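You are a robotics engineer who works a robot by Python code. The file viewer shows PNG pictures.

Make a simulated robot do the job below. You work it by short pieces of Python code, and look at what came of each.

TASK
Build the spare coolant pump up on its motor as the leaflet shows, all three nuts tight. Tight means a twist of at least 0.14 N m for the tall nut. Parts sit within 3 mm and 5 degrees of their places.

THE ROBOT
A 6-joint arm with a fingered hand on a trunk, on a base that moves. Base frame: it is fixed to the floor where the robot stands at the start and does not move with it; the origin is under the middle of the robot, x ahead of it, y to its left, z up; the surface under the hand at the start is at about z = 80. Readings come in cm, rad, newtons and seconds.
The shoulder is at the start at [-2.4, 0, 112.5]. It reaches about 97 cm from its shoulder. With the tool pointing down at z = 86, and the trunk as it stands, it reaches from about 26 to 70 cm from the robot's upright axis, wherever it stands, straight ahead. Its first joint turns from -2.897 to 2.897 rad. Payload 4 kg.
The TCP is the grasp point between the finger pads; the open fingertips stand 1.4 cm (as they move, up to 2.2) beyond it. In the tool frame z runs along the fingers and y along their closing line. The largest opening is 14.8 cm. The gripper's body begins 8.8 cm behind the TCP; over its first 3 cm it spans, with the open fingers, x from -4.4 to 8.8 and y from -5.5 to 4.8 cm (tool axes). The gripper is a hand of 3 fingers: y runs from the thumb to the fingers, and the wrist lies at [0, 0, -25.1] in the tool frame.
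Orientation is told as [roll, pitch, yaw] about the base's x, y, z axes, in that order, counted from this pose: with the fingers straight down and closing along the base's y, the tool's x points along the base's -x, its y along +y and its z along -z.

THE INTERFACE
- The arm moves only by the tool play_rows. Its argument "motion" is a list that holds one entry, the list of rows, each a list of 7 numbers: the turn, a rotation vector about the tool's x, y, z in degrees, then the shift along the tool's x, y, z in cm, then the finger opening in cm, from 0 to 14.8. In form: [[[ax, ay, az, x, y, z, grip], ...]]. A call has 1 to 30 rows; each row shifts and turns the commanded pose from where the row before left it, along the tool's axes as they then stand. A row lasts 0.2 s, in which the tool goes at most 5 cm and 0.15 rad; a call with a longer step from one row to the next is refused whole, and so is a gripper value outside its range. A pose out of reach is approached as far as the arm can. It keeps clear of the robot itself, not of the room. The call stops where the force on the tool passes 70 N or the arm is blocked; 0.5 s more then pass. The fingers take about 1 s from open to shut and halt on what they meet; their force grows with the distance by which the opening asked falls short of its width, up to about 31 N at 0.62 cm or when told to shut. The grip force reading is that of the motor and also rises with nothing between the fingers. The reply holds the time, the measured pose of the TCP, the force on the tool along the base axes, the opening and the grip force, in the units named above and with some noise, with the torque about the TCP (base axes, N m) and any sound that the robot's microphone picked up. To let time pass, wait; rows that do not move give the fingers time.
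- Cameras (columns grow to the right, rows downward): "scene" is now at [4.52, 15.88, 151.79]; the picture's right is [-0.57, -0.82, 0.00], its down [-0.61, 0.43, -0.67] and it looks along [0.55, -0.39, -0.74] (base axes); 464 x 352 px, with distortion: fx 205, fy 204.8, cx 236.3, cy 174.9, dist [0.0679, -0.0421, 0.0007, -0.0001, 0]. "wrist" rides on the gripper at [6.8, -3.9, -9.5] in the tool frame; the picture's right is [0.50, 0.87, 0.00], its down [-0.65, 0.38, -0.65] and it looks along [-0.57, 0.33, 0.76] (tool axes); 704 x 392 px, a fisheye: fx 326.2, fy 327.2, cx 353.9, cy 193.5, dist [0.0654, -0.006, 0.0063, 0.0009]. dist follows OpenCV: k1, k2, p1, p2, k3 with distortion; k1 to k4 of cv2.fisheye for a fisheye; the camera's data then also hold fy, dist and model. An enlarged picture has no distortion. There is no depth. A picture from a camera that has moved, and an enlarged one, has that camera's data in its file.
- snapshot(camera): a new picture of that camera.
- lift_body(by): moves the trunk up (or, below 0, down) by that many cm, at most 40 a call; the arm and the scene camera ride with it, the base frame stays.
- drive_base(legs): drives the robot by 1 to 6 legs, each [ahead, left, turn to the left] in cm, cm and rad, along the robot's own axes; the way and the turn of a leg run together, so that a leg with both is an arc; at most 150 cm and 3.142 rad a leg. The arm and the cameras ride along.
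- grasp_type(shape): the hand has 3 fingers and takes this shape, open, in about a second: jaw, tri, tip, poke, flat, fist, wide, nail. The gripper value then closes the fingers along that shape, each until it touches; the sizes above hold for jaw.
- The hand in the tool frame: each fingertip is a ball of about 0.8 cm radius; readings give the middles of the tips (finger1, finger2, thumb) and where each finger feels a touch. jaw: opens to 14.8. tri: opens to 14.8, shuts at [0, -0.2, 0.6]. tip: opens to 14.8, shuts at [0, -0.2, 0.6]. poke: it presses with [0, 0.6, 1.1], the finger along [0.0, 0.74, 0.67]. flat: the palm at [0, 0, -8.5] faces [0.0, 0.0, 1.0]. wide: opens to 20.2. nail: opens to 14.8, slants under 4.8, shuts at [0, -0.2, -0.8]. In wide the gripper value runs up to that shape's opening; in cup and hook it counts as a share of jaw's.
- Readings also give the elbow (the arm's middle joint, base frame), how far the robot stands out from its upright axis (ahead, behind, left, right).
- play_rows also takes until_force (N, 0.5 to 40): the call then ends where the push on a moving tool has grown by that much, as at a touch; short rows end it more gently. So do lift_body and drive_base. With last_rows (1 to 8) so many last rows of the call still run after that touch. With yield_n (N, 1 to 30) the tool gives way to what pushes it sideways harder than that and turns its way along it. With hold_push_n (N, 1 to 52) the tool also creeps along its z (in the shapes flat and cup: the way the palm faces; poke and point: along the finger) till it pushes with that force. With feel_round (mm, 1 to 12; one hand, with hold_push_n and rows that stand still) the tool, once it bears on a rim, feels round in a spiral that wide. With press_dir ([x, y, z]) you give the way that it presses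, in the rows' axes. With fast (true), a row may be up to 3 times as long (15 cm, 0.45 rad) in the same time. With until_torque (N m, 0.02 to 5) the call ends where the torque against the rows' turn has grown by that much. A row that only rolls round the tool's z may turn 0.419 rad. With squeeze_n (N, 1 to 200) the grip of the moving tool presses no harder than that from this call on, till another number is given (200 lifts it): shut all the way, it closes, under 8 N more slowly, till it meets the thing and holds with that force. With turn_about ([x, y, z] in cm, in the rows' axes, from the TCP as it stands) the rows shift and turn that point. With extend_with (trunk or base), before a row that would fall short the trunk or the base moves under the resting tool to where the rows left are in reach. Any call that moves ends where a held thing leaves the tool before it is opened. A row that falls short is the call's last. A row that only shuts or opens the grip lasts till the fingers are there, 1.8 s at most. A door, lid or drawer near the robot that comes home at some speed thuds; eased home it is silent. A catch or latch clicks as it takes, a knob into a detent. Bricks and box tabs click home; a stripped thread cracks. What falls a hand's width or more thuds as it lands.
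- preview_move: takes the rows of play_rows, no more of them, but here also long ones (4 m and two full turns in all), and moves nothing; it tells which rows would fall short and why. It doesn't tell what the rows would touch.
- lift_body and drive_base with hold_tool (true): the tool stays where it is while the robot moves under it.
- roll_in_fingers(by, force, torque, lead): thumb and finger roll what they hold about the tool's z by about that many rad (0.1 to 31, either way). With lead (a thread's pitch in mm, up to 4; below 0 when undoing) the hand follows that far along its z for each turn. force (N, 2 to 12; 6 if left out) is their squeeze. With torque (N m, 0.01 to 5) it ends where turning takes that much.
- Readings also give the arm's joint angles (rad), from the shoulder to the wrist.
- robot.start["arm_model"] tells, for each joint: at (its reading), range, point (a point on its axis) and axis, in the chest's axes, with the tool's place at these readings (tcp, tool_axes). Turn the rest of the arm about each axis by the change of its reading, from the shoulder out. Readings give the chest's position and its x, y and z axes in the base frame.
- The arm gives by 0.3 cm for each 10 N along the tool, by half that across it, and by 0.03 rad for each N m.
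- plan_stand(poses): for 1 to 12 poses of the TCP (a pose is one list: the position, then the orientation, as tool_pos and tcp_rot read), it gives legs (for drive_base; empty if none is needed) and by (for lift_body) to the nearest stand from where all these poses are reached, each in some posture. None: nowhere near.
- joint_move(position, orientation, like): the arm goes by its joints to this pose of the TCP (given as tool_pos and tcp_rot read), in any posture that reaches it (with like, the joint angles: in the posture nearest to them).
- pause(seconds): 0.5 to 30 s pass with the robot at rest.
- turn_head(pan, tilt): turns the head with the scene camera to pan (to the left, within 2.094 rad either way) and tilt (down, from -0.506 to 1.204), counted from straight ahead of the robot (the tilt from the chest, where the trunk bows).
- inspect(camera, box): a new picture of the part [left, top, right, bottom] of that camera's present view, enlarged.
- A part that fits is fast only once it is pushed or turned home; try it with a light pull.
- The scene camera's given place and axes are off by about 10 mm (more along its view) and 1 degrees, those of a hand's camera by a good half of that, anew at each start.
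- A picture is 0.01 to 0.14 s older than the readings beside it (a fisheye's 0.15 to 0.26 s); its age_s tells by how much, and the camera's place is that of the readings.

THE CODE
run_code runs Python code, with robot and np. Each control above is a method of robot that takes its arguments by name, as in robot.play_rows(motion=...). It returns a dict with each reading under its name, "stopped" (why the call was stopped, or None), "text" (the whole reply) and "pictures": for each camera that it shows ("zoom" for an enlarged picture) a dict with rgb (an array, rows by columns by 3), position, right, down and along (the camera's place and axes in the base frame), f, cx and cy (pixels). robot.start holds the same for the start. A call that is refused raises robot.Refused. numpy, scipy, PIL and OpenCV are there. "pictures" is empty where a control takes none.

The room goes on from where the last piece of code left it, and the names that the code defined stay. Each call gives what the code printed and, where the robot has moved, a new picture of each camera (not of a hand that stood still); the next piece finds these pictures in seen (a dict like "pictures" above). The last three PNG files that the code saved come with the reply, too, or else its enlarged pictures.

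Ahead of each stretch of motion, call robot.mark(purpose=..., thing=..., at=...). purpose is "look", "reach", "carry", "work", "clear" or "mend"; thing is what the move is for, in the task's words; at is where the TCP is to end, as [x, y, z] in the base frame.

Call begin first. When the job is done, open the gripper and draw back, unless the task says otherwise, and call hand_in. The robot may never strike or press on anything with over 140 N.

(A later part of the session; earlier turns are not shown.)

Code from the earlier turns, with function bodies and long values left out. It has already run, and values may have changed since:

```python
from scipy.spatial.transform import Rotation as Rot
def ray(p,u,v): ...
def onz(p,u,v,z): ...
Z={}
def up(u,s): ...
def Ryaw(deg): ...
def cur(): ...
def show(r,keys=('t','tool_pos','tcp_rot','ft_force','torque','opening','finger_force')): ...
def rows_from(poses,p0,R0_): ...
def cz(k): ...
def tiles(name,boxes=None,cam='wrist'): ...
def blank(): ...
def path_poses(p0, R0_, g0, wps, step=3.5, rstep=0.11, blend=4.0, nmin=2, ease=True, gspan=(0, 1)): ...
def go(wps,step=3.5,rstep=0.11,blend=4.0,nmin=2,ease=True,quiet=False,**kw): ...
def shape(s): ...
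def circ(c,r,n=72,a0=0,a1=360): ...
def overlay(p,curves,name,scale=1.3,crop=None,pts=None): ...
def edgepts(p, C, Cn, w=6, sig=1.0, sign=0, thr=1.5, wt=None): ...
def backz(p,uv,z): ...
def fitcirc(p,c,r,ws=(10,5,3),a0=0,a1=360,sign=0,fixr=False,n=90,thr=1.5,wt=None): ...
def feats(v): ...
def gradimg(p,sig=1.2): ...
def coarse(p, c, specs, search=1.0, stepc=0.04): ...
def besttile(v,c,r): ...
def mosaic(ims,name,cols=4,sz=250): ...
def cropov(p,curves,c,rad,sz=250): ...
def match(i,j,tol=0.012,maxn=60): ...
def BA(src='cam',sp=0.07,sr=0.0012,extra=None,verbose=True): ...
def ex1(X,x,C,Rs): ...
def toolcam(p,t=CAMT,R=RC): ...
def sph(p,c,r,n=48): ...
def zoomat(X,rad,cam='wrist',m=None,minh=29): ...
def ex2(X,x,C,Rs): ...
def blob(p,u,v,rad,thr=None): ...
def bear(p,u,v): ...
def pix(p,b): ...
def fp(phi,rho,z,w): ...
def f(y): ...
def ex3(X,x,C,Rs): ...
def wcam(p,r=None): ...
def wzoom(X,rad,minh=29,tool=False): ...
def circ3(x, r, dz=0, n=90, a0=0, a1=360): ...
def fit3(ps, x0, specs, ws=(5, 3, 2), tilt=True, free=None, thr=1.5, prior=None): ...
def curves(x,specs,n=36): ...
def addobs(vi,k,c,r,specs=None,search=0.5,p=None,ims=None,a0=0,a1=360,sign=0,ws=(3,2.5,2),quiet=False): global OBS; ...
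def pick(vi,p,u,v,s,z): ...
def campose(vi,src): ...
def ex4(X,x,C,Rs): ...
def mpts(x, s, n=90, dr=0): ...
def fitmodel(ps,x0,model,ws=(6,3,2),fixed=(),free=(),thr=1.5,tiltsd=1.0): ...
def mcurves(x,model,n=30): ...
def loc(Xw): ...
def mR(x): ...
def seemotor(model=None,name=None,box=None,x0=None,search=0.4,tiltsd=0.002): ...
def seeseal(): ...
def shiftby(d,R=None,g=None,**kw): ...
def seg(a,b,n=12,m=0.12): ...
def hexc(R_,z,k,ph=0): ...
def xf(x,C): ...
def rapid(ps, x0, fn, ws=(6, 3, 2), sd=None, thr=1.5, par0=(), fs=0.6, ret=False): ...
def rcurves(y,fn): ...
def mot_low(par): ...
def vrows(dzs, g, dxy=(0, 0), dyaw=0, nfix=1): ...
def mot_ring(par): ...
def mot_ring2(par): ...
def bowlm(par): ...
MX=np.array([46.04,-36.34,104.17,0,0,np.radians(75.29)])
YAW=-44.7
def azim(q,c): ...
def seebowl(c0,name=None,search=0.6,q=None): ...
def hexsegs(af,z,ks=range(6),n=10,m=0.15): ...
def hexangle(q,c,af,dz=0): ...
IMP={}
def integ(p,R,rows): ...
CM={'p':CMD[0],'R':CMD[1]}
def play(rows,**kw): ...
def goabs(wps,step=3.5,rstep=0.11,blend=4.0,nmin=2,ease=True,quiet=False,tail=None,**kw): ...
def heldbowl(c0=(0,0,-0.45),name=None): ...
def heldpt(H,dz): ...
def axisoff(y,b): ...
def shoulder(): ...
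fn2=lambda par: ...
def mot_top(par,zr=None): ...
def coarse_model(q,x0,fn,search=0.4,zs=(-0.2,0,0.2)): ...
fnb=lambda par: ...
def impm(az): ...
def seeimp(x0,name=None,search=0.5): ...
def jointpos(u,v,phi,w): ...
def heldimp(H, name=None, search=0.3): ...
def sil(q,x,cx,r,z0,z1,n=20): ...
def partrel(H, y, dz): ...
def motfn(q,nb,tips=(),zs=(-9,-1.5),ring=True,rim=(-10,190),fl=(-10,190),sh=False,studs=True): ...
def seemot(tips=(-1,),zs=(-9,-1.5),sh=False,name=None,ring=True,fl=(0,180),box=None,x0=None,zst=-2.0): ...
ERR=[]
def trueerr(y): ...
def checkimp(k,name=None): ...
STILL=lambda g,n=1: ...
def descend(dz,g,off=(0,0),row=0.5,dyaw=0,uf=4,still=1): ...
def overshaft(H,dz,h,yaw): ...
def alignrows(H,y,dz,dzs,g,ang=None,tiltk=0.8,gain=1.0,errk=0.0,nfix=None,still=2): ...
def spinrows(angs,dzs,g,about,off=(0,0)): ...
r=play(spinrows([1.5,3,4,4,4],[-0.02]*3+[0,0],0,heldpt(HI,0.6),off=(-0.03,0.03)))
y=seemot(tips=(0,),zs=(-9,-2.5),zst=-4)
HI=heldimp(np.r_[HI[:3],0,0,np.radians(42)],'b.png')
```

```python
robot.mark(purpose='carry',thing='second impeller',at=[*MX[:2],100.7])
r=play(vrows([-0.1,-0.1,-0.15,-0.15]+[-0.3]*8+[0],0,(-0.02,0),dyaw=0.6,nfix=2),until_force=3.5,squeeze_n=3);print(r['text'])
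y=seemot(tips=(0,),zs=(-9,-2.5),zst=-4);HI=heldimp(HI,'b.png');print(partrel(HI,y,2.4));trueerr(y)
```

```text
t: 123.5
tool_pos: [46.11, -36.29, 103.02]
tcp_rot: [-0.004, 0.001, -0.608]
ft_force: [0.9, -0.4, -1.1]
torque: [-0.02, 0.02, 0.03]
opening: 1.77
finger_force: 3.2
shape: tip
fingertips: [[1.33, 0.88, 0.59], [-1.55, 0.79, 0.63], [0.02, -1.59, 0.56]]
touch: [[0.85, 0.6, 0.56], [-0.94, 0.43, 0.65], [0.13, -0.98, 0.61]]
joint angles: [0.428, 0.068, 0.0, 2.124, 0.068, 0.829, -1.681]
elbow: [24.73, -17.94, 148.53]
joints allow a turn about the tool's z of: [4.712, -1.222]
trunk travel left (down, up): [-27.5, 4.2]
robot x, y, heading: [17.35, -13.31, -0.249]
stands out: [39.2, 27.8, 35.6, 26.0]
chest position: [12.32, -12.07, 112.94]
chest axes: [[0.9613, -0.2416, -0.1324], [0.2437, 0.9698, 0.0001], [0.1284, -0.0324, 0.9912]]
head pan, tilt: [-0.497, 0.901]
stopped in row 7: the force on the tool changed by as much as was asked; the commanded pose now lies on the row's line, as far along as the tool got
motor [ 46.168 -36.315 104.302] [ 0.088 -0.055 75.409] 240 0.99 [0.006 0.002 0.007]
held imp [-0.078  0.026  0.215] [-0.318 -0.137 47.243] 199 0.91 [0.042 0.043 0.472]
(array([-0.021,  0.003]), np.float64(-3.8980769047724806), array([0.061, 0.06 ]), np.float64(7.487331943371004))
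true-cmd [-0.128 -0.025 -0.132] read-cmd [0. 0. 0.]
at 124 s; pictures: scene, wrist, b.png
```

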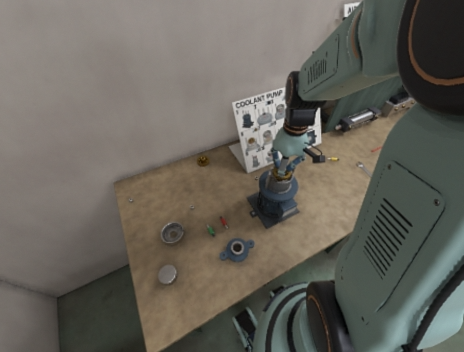

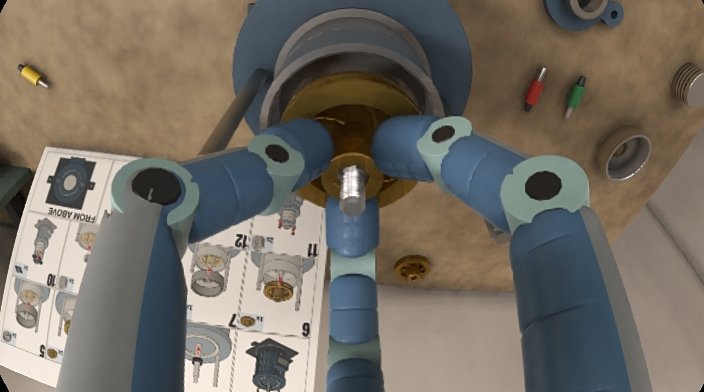

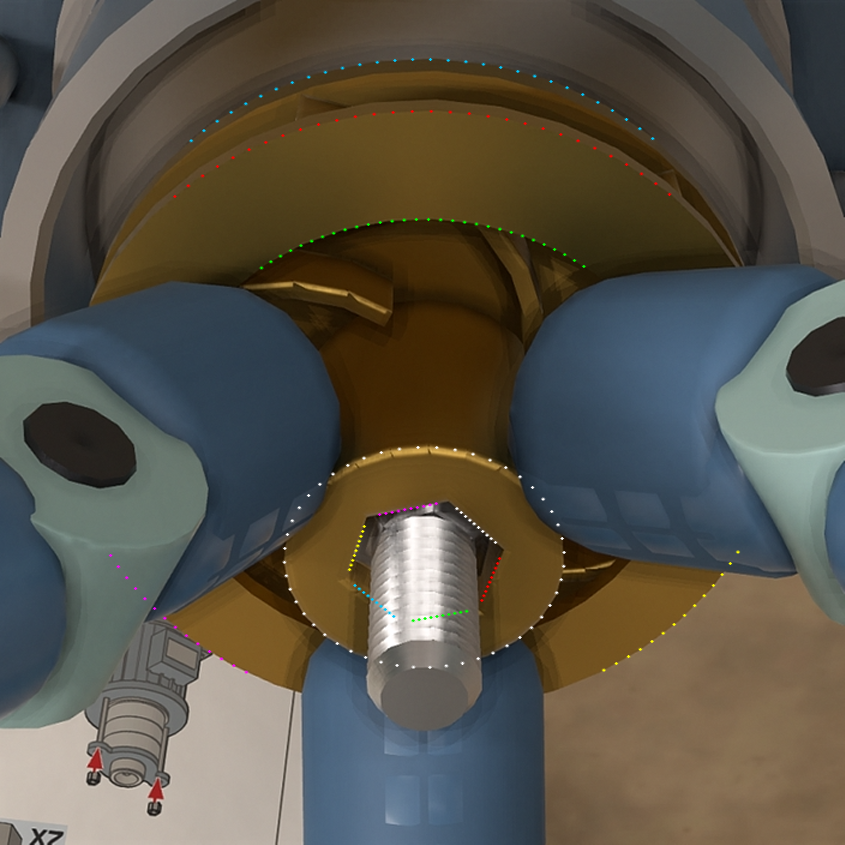

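```python
robot.mark(purpose='clear',thing='second impeller',at=list(cur()[0]))
r=play([[0,0,0,0,0,0,2.7],[0,0,0,0,0,0,2.7]]);print(r['text'])
def checkimp(k,name=None,y=None):
    q=wzoom(xf(MX,np.array([[0,0,-8.8+2.4*k-1]]))[0],4.6)
    if y is None: y=seemot(tips=(0,),zs=(-9,-2.5),zst=-4)
    fn=lambda par:[circ([0,0,par[0]-1.4],2.9,30,55,125),circ([0,0,par[0]-1.4],2.1,30,55,125),circ([0,0,par[0]],1.05,30,10,170)]
    y2,info=rapid(q,y,fn,par0=[-8.8+2.4*k],sd=[.02,.02,.0001,.0001,.0001,.0001],ws=(10,6,3,2));print('hub top',y2[6],'expected',-8.8+2.4*k,info['inl'])
    if name: overlay(q,rcurves(y2,fn),name,1.3)
    return y
y=checkimp(2,'a.png')
```

```text
t: 124.7
tool_pos: [45.91, -36.37, 103.11]
tcp_rot: [-0.004, 0.001, -0.608]
ft_force: [0.0, -0.7, -0.3]
mean force: [0.24, -0.58, -0.66]
torque: [0.01, -0.04, 0.0]
opening: 2.63
finger_force: 0.0
shape: tip
fingertips: [[2.0, 1.14, 0.61], [-1.85, 0.99, 0.61], [-0.05, -2.07, 0.58]]
joint angles: [0.428, 0.065, 0.0, 2.126, 0.068, 0.831, -1.679]
elbow: [24.57, -17.6, 148.87]
joints allow a turn about the tool's z of: [4.712, -1.222]
trunk travel left (down, up): [-27.5, 4.2]
robot x, y, heading: [17.35, -13.31, -0.249]
stands out: [39.4, 27.8, 35.7, 26.0]
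chest position: [12.3, -12.05, 112.94]
chest axes: [[0.9613, -0.2416, -0.1322], [0.2437, 0.9698, 0.0], [0.1282, -0.0322, 0.9912]]
head pan, tilt: [-0.497, 0.901]
motor [ 46.039 -36.463 104.279] [ 0.127 -0.002 75.295] 235 0.96 [0.006 0.002 0.006]
hub top -3.958905520947043 expected -4.000000000000001 0.99
at 125 s; pictures: scene, wrist, a.png
```

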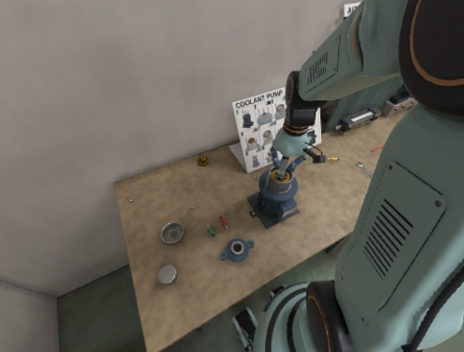

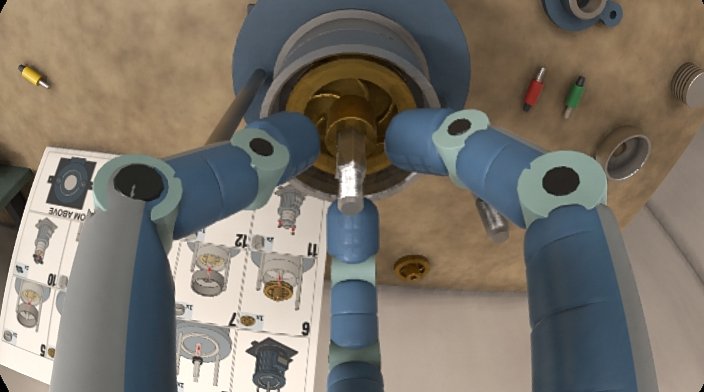

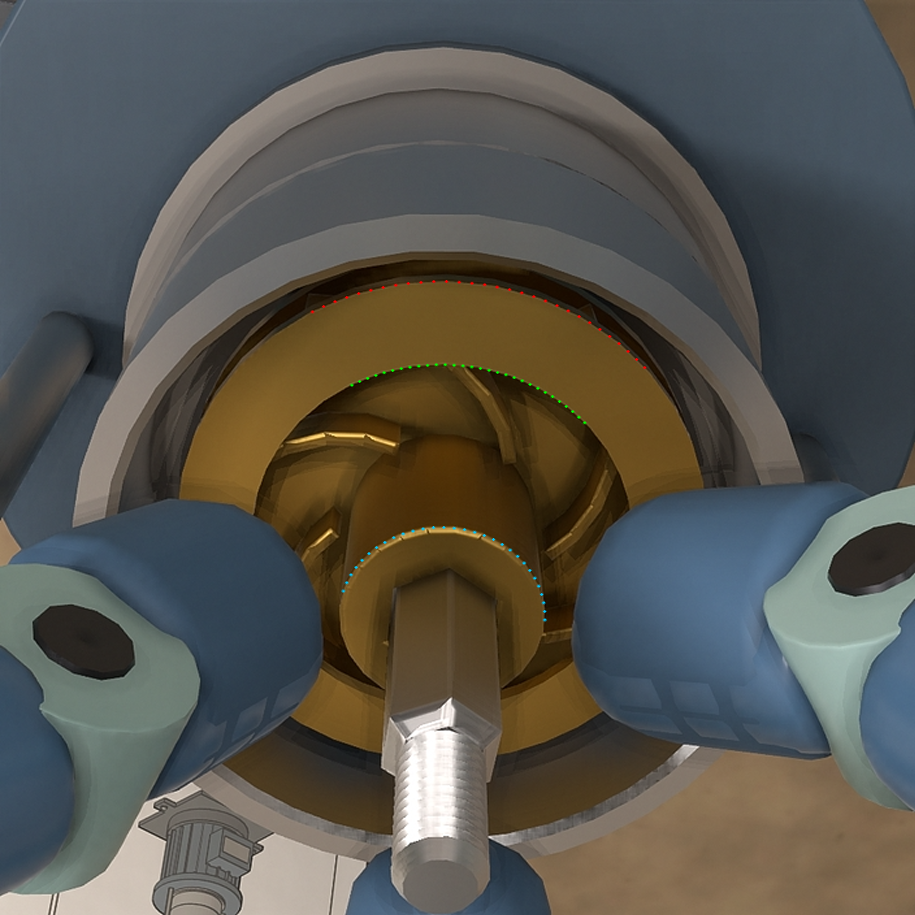

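```python
def vaneang(q,x,dz,pts):
    out=[]
    for u,v in pts:
        o,d=ray(q,u,v);o=mR(x).T@(o-x[:3]);d=mR(x).T@d;P_=o+d*(dz-o[2])/d[2];out.append((round(np.hypot(*P_[:2]),2),round(np.degrees(np.arctan2(P_[1],P_[0]))%60,1)))
    return out
for dz in (-1.5,-1.6):
    print('ref',vaneang(Z['i2'],IMP['i2'][:6],dz,[(418,257),(299,262),(497,320),(262,334)]))
    q=wzoom(xf(MX,np.array([[0,0,-8.8+4.8-1]]))[0],4.6);yy=y.copy();yy[5]+=np.radians(30)
    print('now',vaneang(q,yy,-3.97+dz,[(up(u,1.3),up(v,1.3)) for u,v in [(507,461),(398,446),(552,557),(333,532)]]))
B1=seebowl([61.1,-1.6,82.7],'a.png',search=0.9)
```

```text
ref [(np.float64(1.33), np.float64(31.1)), (np.float64(1.32), np.float64(24.8)), (np.float64(1.27), np.float64(35.4)), (np.float64(1.18), np.float64(24.4))]
now [(np.float64(1.23), np.float64(34.9)), (np.float64(1.27), np.float64(30.4)), (np.float64(1.24), np.float64(33.7)), (np.float64(1.21), np.float64(30.6))]
ref [(np.float64(1.21), np.float64(29.8)), (np.float64(1.23), np.float64(28.8)), (np.float64(1.24), np.float64(29.9)), (np.float64(1.22), np.float64(30.2))]
now [(np.float64(1.2), np.float64(33.4)), (np.float64(1.22), np.float64(31.3)), (np.float64(1.26), np.float64(31.3)), (np.float64(1.21), np.float64(33.1))]
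bowl [61.464 -1.495 82.893] [ 0.094 -0.02 ] 189 0.98
at 125 s; pictures: a.png
```

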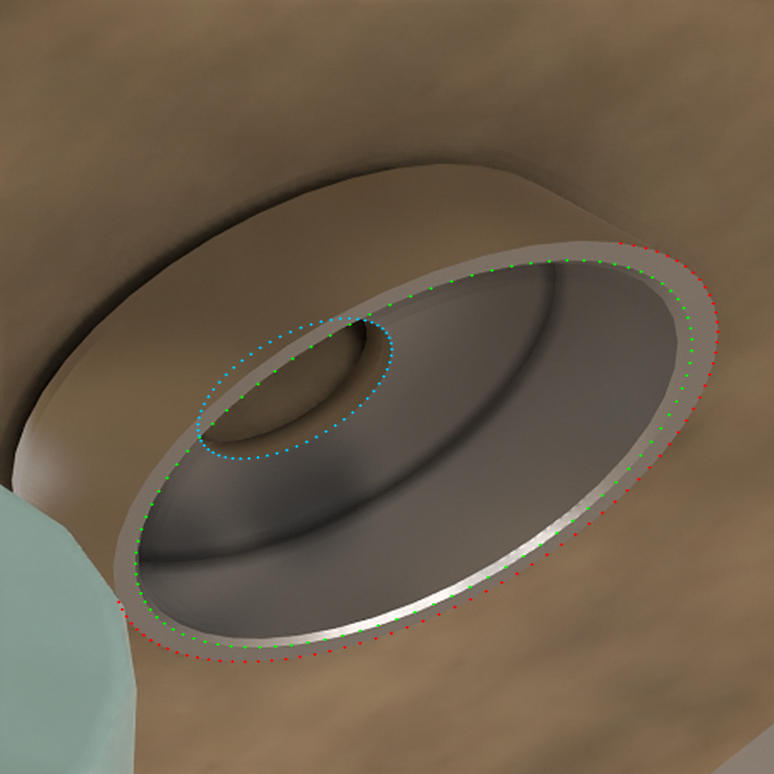

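```python
p=CM['p']
robot.mark(purpose='reach',thing='third bowl',at=[61.45,-1.45,82.3])
r=goabs([([*p[:2],108.5],Ryaw(-37),2.7),([52,-23,108.5],Ryaw(YAW),6),([61.45,-1.45,96],None,9.4),([61.45,-1.45,82.45],None,9.4)],blend=2.0,tail=STILL(9.4))
yb=seebowl([61.45,-1.45,82.7]);print(yb[:3]-cur()[0])
```

```text
t=129.1; tool_pos=[61.42, -1.17, 82.67]; tcp_rot=[0.001, 0.001, -0.776]; ft_force=[0.5, 0.2, 0.2]; torque=[0.0, -0.01, -0.01]; opening=9.39; finger_force=0.1 | stopped: None
bowl [61.544 -1.424 82.668] [ 0.05  -0.104] 218 1.0
[ 0.124 -0.254 -0.002]
at 129 s; pictures: scene, wrist, 413_zoom.png
```

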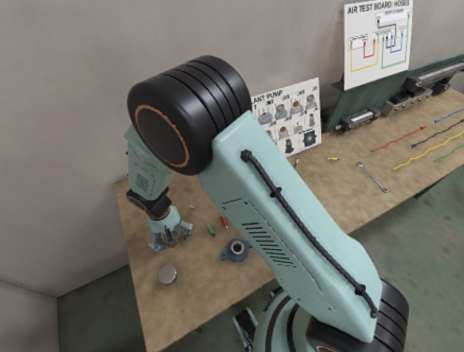

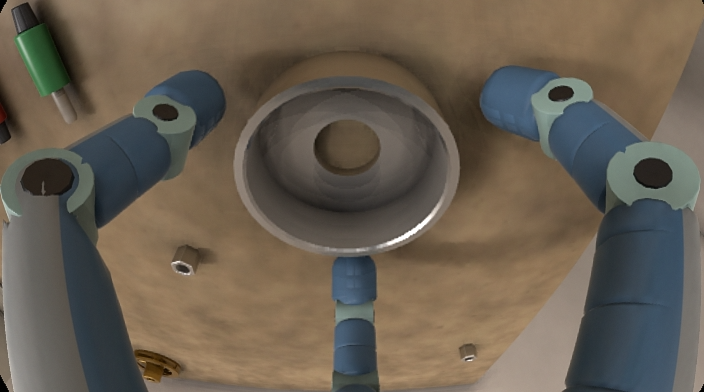

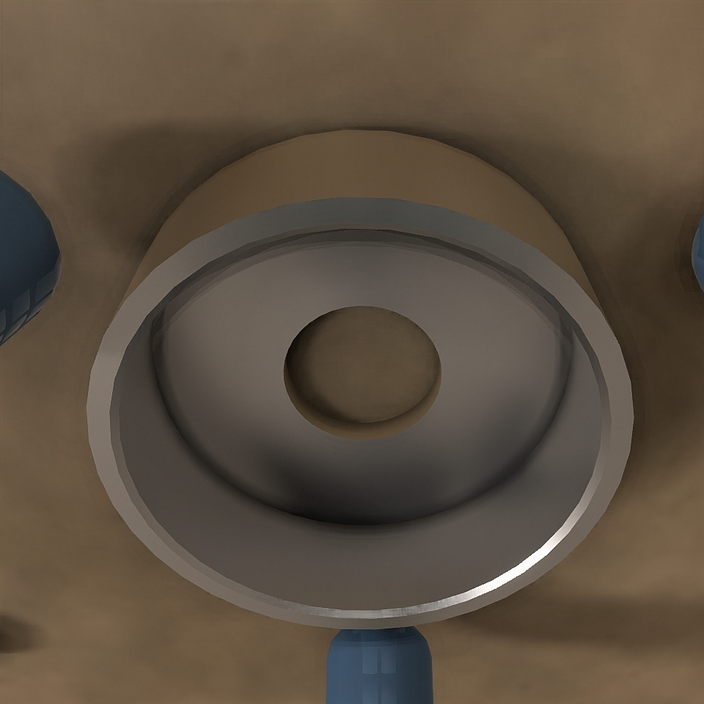

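```python
Z['nB']=wzoom([66.05,-12.2,80.6],1.4);Z['nA']=wzoom([84.6,3.4,80.6],1.6)
r=play(vrows([-0.2,-0.2],9.4,(0.07,-0.15),nfix=2))
r=play([[0,0,0,0,0,0,0]]*2,squeeze_n=10);show(r);print(r.get('touch'))
HB=heldbowl((0,0,-0.45))
t=overshaft(HB,2.4,1.6,YAW)
robot.mark(purpose='carry',thing='third bowl',at=[*t[:2],101.7])
p=CM['p'];r=goabs([(p+[0,0,4],None,0),([57,-12,109],Ryaw(YAW),0),([*t[:2],109.3],None,0),(t,None,0)],blend=4,tail=STILL(0))
HB=heldbowl(HB[:3])
y=seemot(tips=(),zs=(-9,-5),zst=-6,fl=(0,180));b=heldpt(HB,2.4);off=axisoff(y,b);print(off,b[2]-y[2]);trueerr(y)
if np.linalg.norm(off)<0.5:
    r=descend(-(b[2]-y[2])-4.37+1.1,0,off+0.5*ERR[-1][0][:2])
    HB=heldbowl(HB[:3])
    y=seemot(tips=(0,),zs=(-3.0,-1.2),zst=-1.5,fl=(10,170),sh=False,name='a.png');b=heldpt(HB,2.4);off=axisoff(y,b);print(off,b[2]-y[2]+4.37);trueerr(y)
```

```text
t=131.4; tool_pos=[61.4, -1.54, 82.12]; tcp_rot=[0.001, 0.001, -0.776]; ft_force=[0.1, 0.4, -0.1]; torque=[-0.04, 0.03, 0.05]; opening=6.97; finger_force=9.8 | stopped: None
[[3.26, 1.91, 0.54], [-3.29, 1.89, 0.65], [0.09, -3.69, 0.59]]
held bowl [-0.054  0.043 -0.654] [ 0.032 -0.054] 248 1.0
t=135.6; tool_pos=[45.92, -36.31, 107.5]; tcp_rot=[0.001, 0.002, -0.775]; ft_force=[0.3, 0.0, -3.0]; torque=[0.0, 0.02, -0.01]; opening=6.93; finger_force=9.3 | stopped: None
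held bowl [-0.004  0.065 -0.629] [-0.599 -0.293] 242 1.0
motor [ 46.001 -36.259 104.172] [-0.121 -0.131 75.366] 256 0.98 [0.008 0.012 0.01 ]
[ 0.004 -0.002] 1.5573944003308497
true-cmd [-0.012 -0.061 -0.018] read-cmd [-0.05   0.02  -0.016]
t=138.0; tool_pos=[45.83, -36.47, 102.65]; tcp_rot=[0.002, 0.002, -0.778]; ft_force=[0.8, -0.2, -3.3]; torque=[-0.02, -0.03, -0.01]; opening=6.97; finger_force=9.9 | stopped: None
held bowl [ 0.023  0.112 -0.627] [-0.08  -0.515] 238 0.97
motor [ 45.913 -36.465 104.112] [ 0.061 -0.065 75.253] 258 0.98 [0.002 0.003 0.003]
[ 0.007 -0.08 ] 1.1353601877310053
true-cmd [-0.015  0.029  0.019] read-cmd [-0.142 -0.097 -0.039]
at 138 s; pictures: scene, wrist, a.png
```

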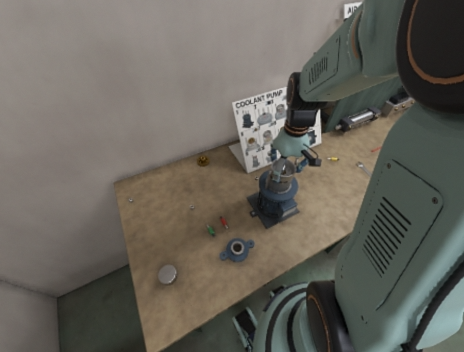

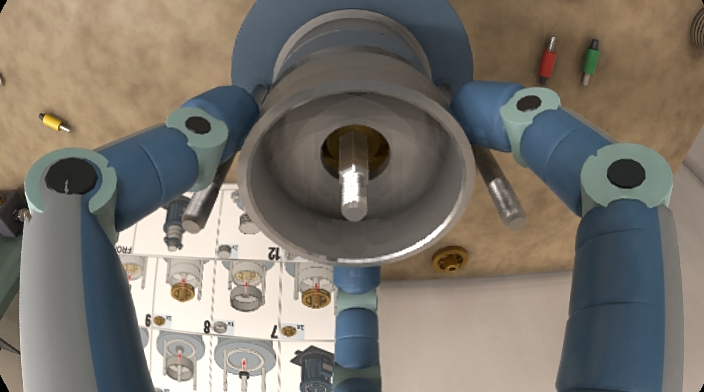

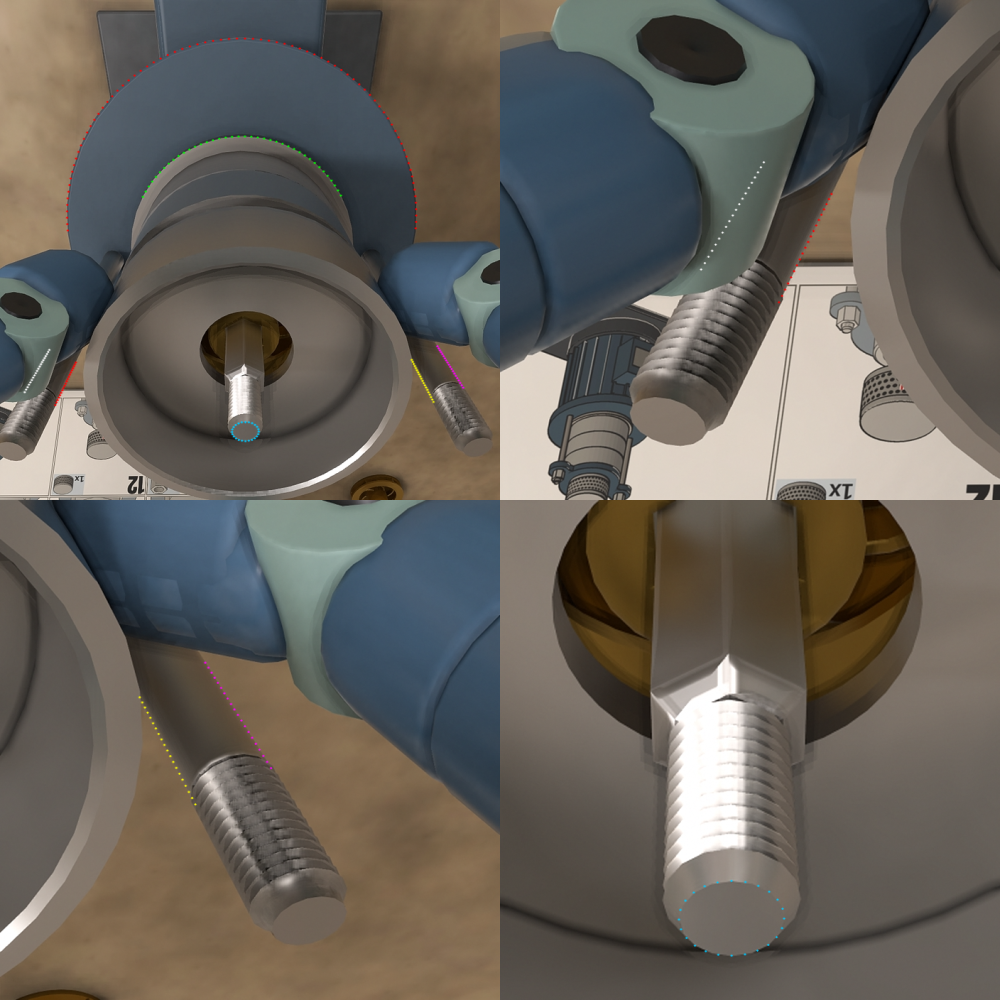

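```python
r=play(vrows([-0.22]*3+[-0.12]*8,0,off*0.7,nfix=2),until_force=5);show(r)
HB=heldbowl(HB[:3])
y=seemot(tips=(0,1,-1),zs=(-3.0,-1.2),zst=-1.5,fl=(15,165),sh=True);b=heldpt(HB,2.4);off=axisoff(y,b);gap=b[2]-y[2]+4.37;print(off,gap)
q=wzoom([82.55,-30.06,81.3],3.6);c=np.array([82.55,-30.06,82.35]);fn=lambda par:[circ([0,0,-1.4],2.9,70),circ([0,0,0],1.05,50)]
y1,info=rapid(q,coarse_model(q,np.r_[c,0,0,0],fn,0.6),fn,sd=[5,5,5,.003,.003,.001]);a=hexangle(q,y1[:3],1.05);print(y1,a)
I1=seeimp(np.r_[y1[:3],0,0,np.radians(a)],'a.png')
```

```text
t=140.6; tool_pos=[46.0, -36.64, 101.68]; tcp_rot=[0.002, 0.002, -0.778]; ft_force=[0.0, -0.2, -1.0]; torque=[0.05, 0.01, 0.03]; opening=6.96; finger_force=10.3 | stopped: stopped in row 10: the force on the tool changed by as much as was asked; the commanded pose now lies on the row's line, as far along as the tool got
held bowl [-0.004  0.109 -0.654] [ 0.004 -0.075] 223 0.99
motor [ 46.034 -36.491 104.316] [ 0.102 -0.088 75.183] 426 0.96 [0.002 0.001 0.002]
[-0.04  0.08] -0.01153332046286426
[ 82.641 -30.222  82.552   0.002  -0.002  -0.   ] 41.0
imp [ 82.609 -30.225  82.577] [ 0.097 -0.033 44.577] 217 0.99
at 141 s; pictures: scene, wrist, a.png
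```

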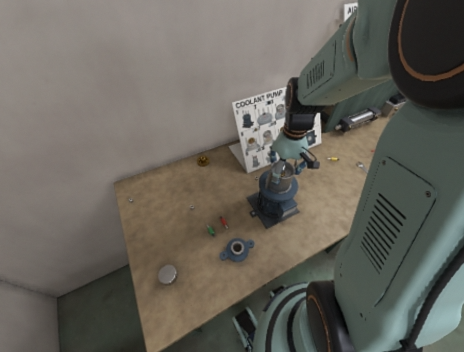

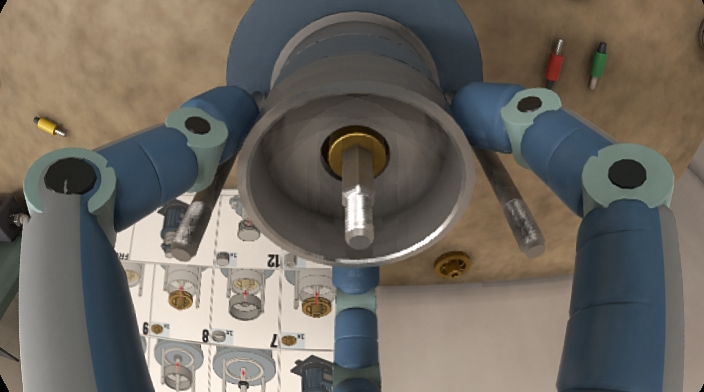

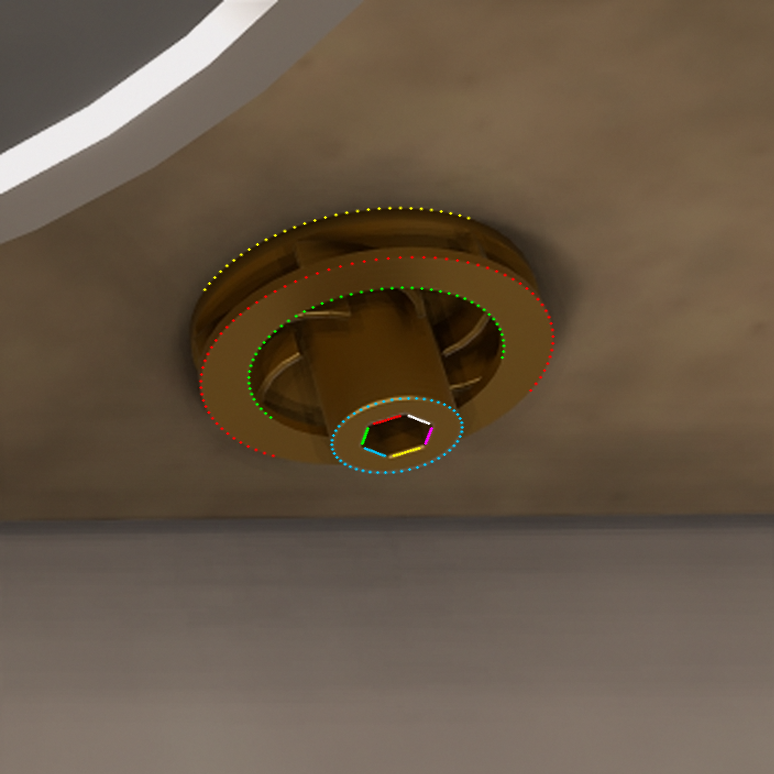

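```python
a=onz(q,390/1.1,518/1.1,80.15);print(a,(a-I1[:3])@[0.967,-0.254,0])
I1[:3]=[82.58,-30.07,82.4];Y1=YAW+(np.degrees(I1[5])-45.29)-60;print(Y1)
robot.mark(purpose='clear',thing='third bowl',at=[*MX[:2],108.5])
r=play([[0,0,0,0,0,0,9.0]]);show(r)
p=CM['p']
wps=[([*p[:2],108.5],Ryaw(YAW),9.0),([62,-29,109],Ryaw(-70),5),([81.5,-29.5,98],Ryaw(Y1),3.4),([*I1[:2],92],None,3.4),([*I1[:2],84.6],None,3.4)]
rows=rows_from(path_poses(CM['p'],CM['R'],9,wps,blend=2),CM['p'],CM['R']);print(len(rows),robot.preview_move(motion=[rows[:30]])['text'])
robot.mark(purpose='reach',thing='third impeller',at=[*I1[:2],82.6])
r=goabs(wps,blend=2,tail=STILL(3.4))
yi=seeimp(I1,'a.png');print(yi[:3]-cur()[0],cur()[0]-CM['p'])
```

```text
[ 88.495 -29.86   80.15 ] 5.599441535316173
-105.41272956696152
t=141.8; tool_pos=[46.0, -36.64, 101.68]; tcp_rot=[0.002, 0.002, -0.778]; ft_force=[-0.3, 0.5, -0.6]; torque=[0.01, 0.01, 0.03]; opening=8.94; finger_force=0.0 | stopped: None
20 every row is in reach
fingertips at the last pose, as now bent (base frame): [[86.4, -26.2, 84.0], [83.9, -35.1, 84.0], [77.4, -28.5, 84.0]]
t=146.1; tool_pos=[82.57, -29.65, 84.58]; tcp_rot=[0.001, -0.004, -1.836]; ft_force=[-0.2, 0.0, 0.4]; torque=[-0.03, 0.03, -0.03]; opening=3.38; finger_force=0.0 | stopped: None
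imp [ 82.571 -30.112  82.18 ] [-0.033 -0.148 45.121] 207 0.94
[ 0.001 -0.462 -2.4  ] [-0.01  0.42 -0.02]
at 146 s; pictures: scene, wrist, a.png
```

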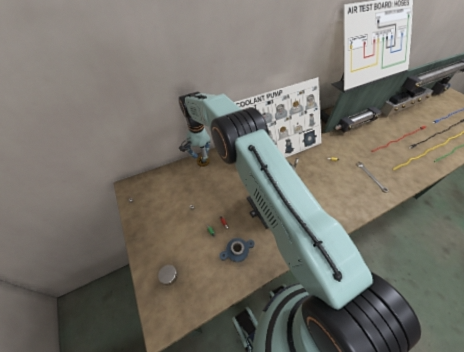

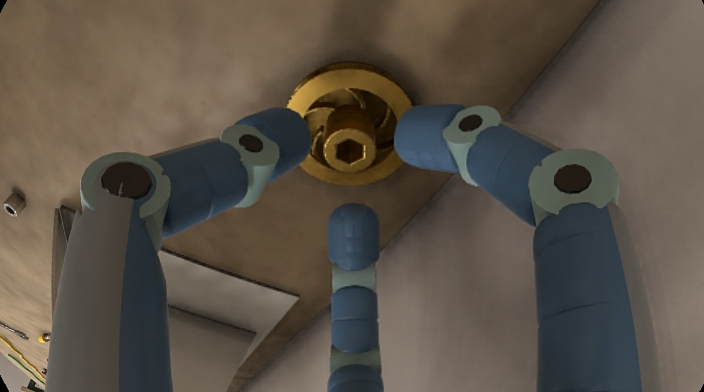

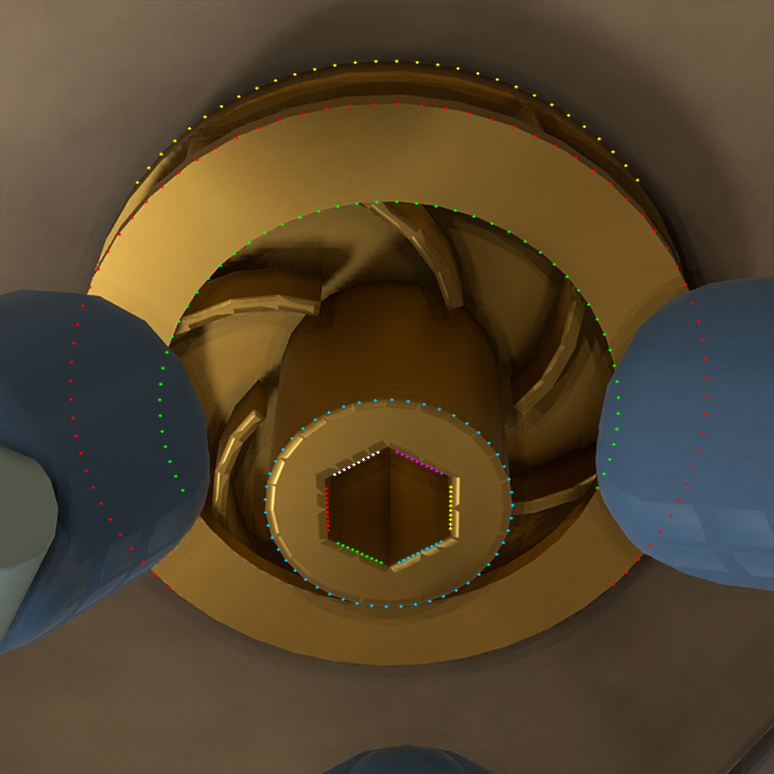

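```python
r=play(vrows([-0.4,-0.5,-0.5,-0.3,0],3.4,(0,-0.25),nfix=2));show(r)
yi=seeimp(yi);d=yi[:3]-cur()[0];print(d,cur()[0]-CM['p']);blank()
```

```text
t=147.2; tool_pos=[82.47, -30.11, 82.78]; tcp_rot=[0.002, -0.004, -1.836]; ft_force=[0.5, -0.5, -0.5]; torque=[-0.02, -0.01, 0.01]; opening=3.38; finger_force=0.1 | stopped: None
imp [ 82.535 -30.18   82.325] [-0.033 -0.117 45.077] 207 0.93
[ 0.065 -0.07  -0.455] [-0.109  0.203 -0.119]
at 147 s; pictures: scene, wrist, z.png
```

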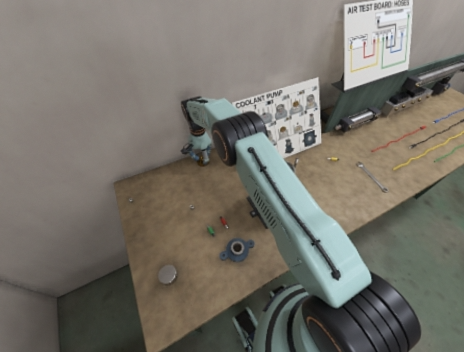

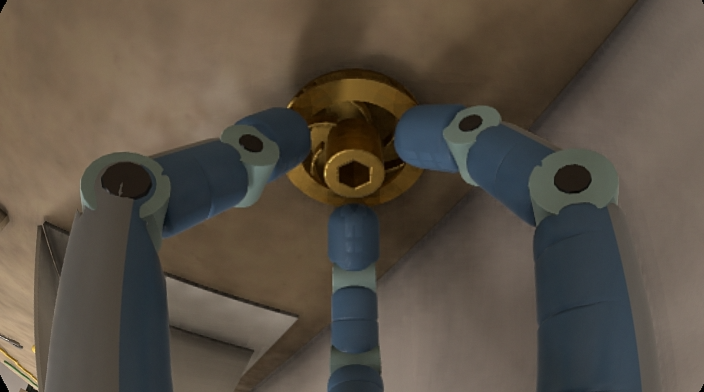

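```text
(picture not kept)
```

```python
r=play(vrows([-0.1,-0.1,0],3.4,(0.03,-0.03),nfix=1));show(r)
r=play([[0,0,0,0,0,0,0]]*3,squeeze_n=10);show(r);print(r.get('touch'),r['fingertips'])
robot.mark(purpose='carry',thing='third impeller',at=[*MX[:2],107.2])
p=CM['p'];r=goabs([(p+[0,0,3.5],None,0)],step=1.5);print(r.get('touch'),r['fingertips'])
HI=heldimp([0,0,0.2,0,0,np.radians(30)],'a.png')
```

```text
t=148.0; tool_pos=[82.64, -30.04, 82.76]; tcp_rot=[0.001, -0.004, -1.835]; ft_force=[-0.4, 0.3, 0.1]; torque=[-0.03, 0.01, 0.03]; opening=3.38; finger_force=0.0 | stopped: None
t=149.6; tool_pos=[82.54, -30.16, 82.67]; tcp_rot=[0.001, -0.004, -1.835]; ft_force=[0.4, -0.5, -0.2]; torque=[0.02, 0.0, 0.02]; opening=1.84; finger_force=9.6 | stopped: None
[[0.93, 0.63, 0.5], [-0.94, 0.6, 0.49], [0.0, -1.01, 0.53]] [[1.36, 0.73, 0.48], [-1.51, 0.82, 0.58], [0.0, -1.62, 0.49]]
t=150.9; tool_pos=[82.74, -30.23, 86.31]; tcp_rot=[0.002, -0.004, -1.835]; ft_force=[-0.5, 0.1, -1.0]; torque=[0.03, -0.01, -0.01]; opening=1.86; finger_force=10.2 | stopped: None
[[0.93, 0.61, 0.56], [-1.03, 0.58, 0.53], [0.11, -0.92, 0.51]] [[1.36, 0.73, 0.48], [-1.51, 0.82, 0.58], [0.0, -1.62, 0.49]]
held imp [-0.075  0.094  0.17 ] [-0.197  0.244 29.992] 206 0.92 [0.043 0.044 0.469]
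at 151 s; pictures: scene, wrist, a.png
```

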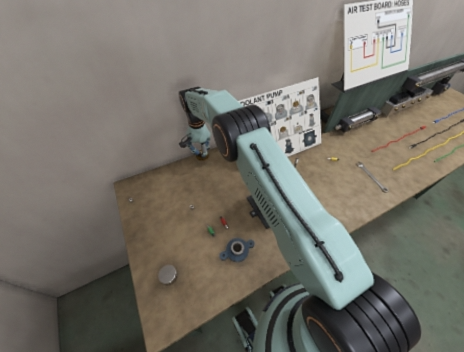

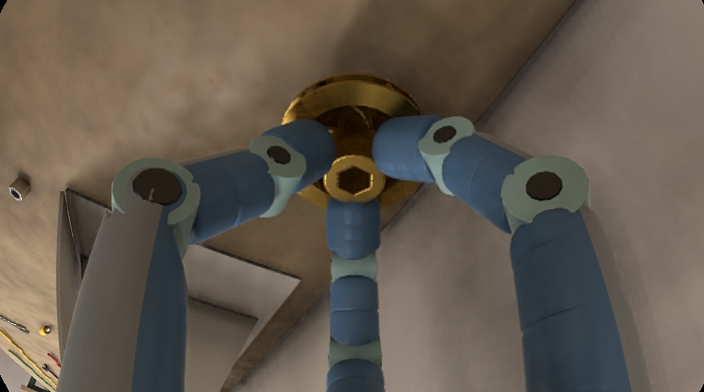

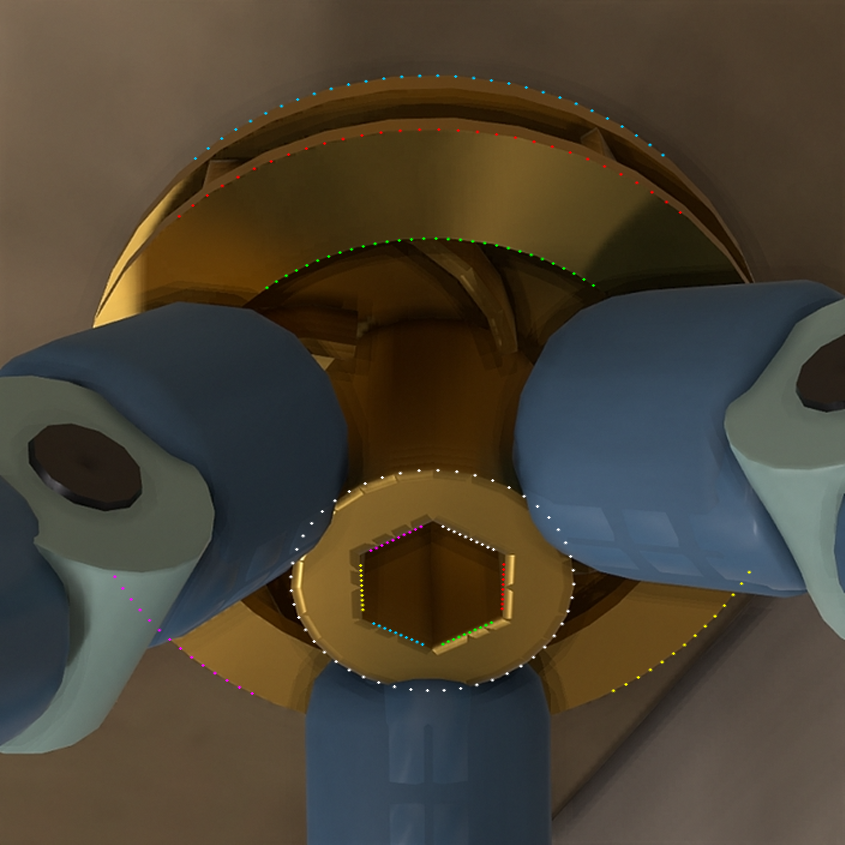

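```python
Yp=YAW+(np.degrees(HI[5])-30);t=overshaft(HI,2.4,0.55,Yp)
r=goabs([([79.5,-29,97],Ryaw(-103),0),([62,-31,109.5],Ryaw(-70),0),([*t[:2],109.5],Ryaw(Yp),0),([*t[:2],t[2]+0.6],None,0)],blend=4,tail=[[0,0,0,0,0,0.3,0]]*2+STILL(0,2))
y=seemot(name='a.png',zs=(-6,-1.5));HI=heldimp(HI);print(partrel(HI,y,2.4));trueerr(y)
```

```text
t=155.2; tool_pos=[45.84, -36.22, 107.26]; tcp_rot=[0.001, -0.005, -0.777]; ft_force=[0.3, 0.0, -1.0]; torque=[0.02, 0.01, -0.01]; opening=1.68; finger_force=10.3 | stopped: None
motor [ 46.055 -36.385 104.226] [ 0.013 -0.174 75.298] 287 0.99 [0.003 0.006 0.009]
held imp [-0.103  0.096  0.187] [-1.075  0.782 11.175] 189 0.88 [0.05  0.044 0.452]
(array([ 0.054, -0.208]), np.float64(0.4481857494738364), array([-1.142,  0.266]), np.float64(-19.018007757611954))
true-cmd [-0.097  0.192 -0.086] read-cmd [-0.082  0.147 -0.03 ]
at 155 s; pictures: scene, wrist, a.png
```

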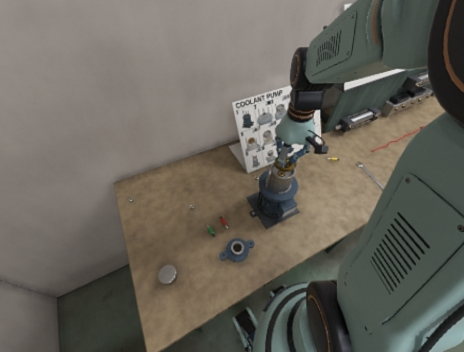

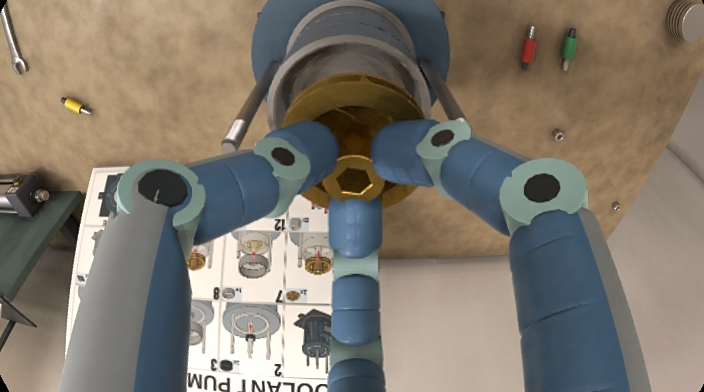

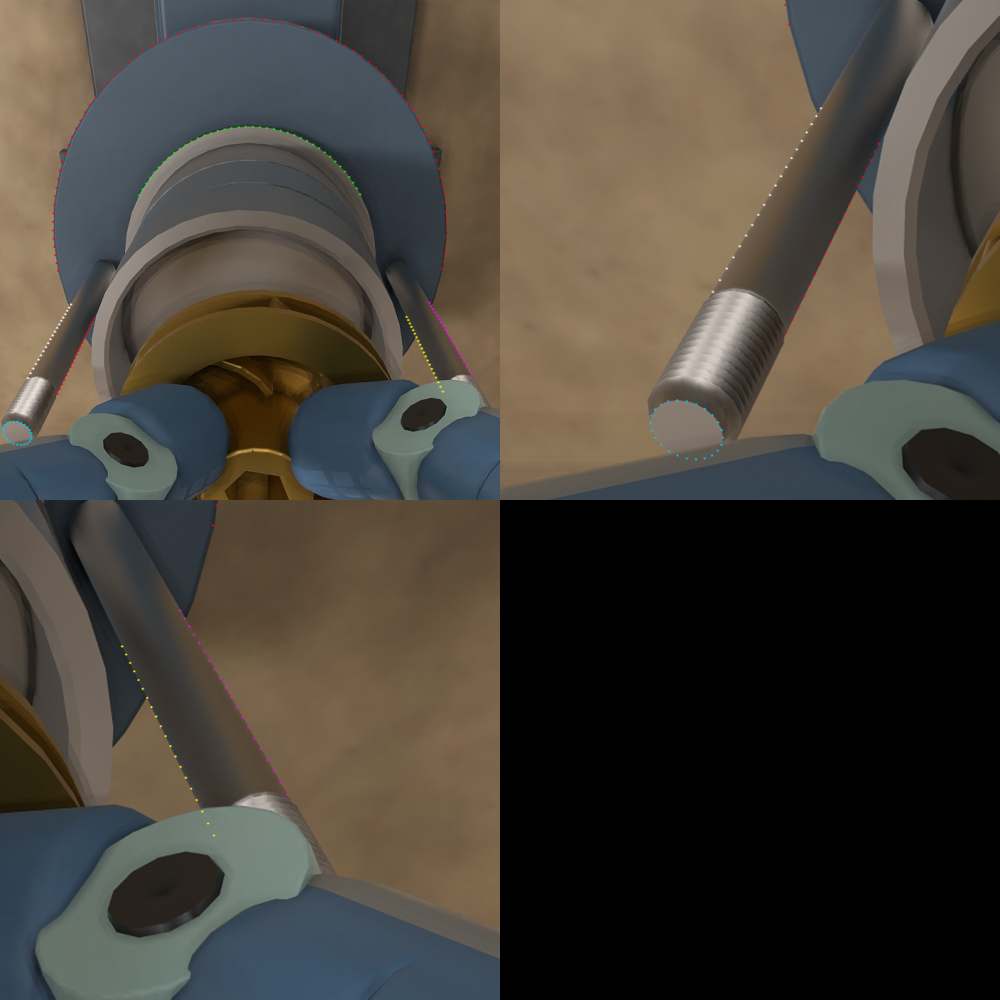

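```python
print('DIP',jointpos(443,137,30,-.88),'PIP',jointpos(541,188,30,-.94))
r=play(alignrows(HI,y,2.4,[-0.03]*5,0,ang=-18.7,errk=0.5,tiltk=0.7));show(r)
y=seemot(tips=(1,),zs=(-7,-1.5),zst=-1.5,fl=(-20,170));HI=heldimp(HI,'b.png');print(partrel(HI,y,2.4));trueerr(y)
```

```text
DIP (np.float64(3.25), np.float64(-1.11)) PIP (np.float64(4.64), np.float64(-4.09))
t=156.7; tool_pos=[45.82, -36.27, 107.09]; tcp_rot=[-0.014, -0.008, -1.105]; ft_force=[0.2, -0.1, -1.2]; torque=[-0.02, -0.04, 0.0]; opening=1.68; finger_force=10.2 | stopped: None
motor [ 46.092 -36.36  104.245] [ 0.069 -0.193 75.196] 251 0.92 [0.004 0.003 0.011]
held imp [-0.103  0.082  0.186] [-1.293  0.796 11.107] 196 0.86 [0.047 0.046 0.469]
(array([ 0.141, -0.054]), np.float64(0.2585800237186362), array([-0.453,  0.093]), np.float64(-0.3835357826355761))
true-cmd [-0.172  0.146 -0.126] read-cmd [-0.12   0.126 -0.051]
at 157 s; pictures: scene, wrist, b.png
```

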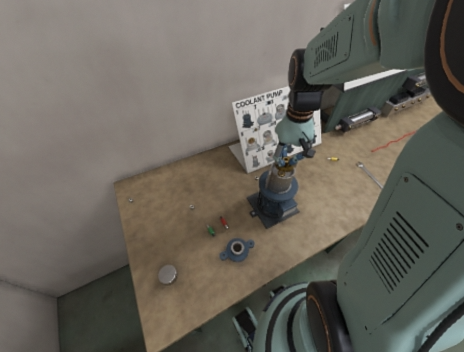

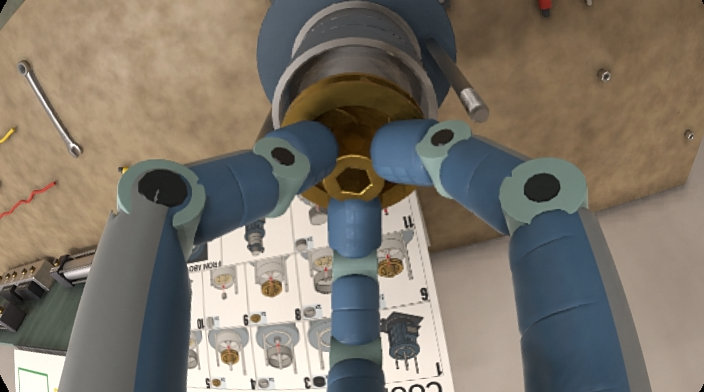

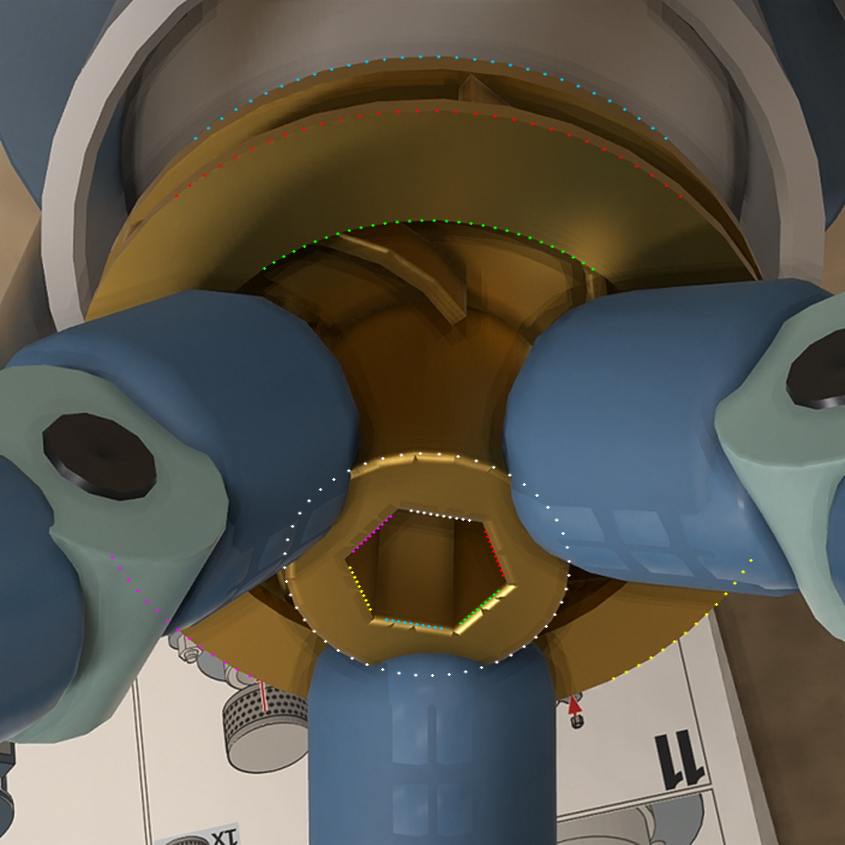

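```python
r=play(vrows([-0.03,-0.05,-0.1,-0.12,-0.15,-0.15,-0.25,-0.3,-0.3,0],0,(0.075,-0.02),nfix=1),until_force=3.5);show(r)
y=seemot(tips=(1,),zs=(-7,-1.5),zst=-1.5,fl=(-20,170));HI=heldimp(HI);print(partrel(HI,y,2.4));trueerr(y);blank()
```

```text
t=158.9; tool_pos=[45.76, -36.34, 105.49]; tcp_rot=[-0.015, -0.007, -1.104]; ft_force=[-0.9, 0.2, -1.4]; torque=[0.0, 0.01, 0.01]; opening=1.78; finger_force=9.8 | stopped: None
motor [ 45.915 -36.508 104.096] [ 0.007 -0.021 75.418] 233 0.93 [0.005 0.003 0.01 ]
held imp [-0.066  0.037  0.163] [-1.263  0.099  8.823] 191 0.87 [0.045 0.047 0.47 ]
(array([ 0.073, -0.119]), np.float64(-1.169208287751303), array([0.095, 0.476]), np.float64(-2.5042288007418136))
true-cmd [-0.131  0.243 -0.127] read-cmd [-0.256  0.075 -0.201]
at 159 s; pictures: scene, wrist, z.png
```

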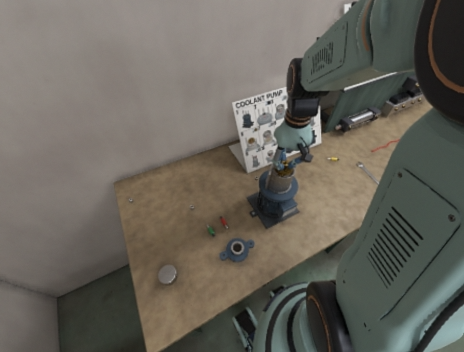

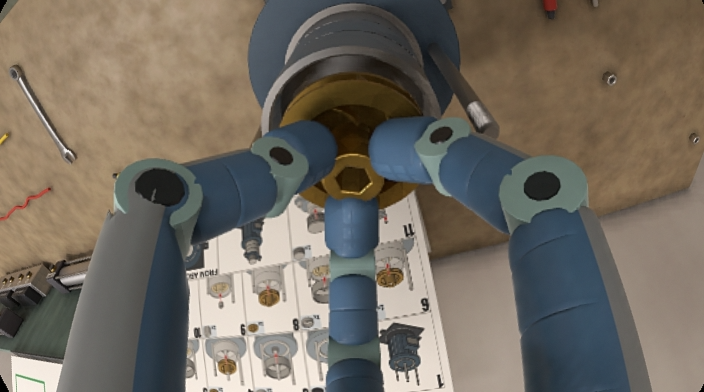

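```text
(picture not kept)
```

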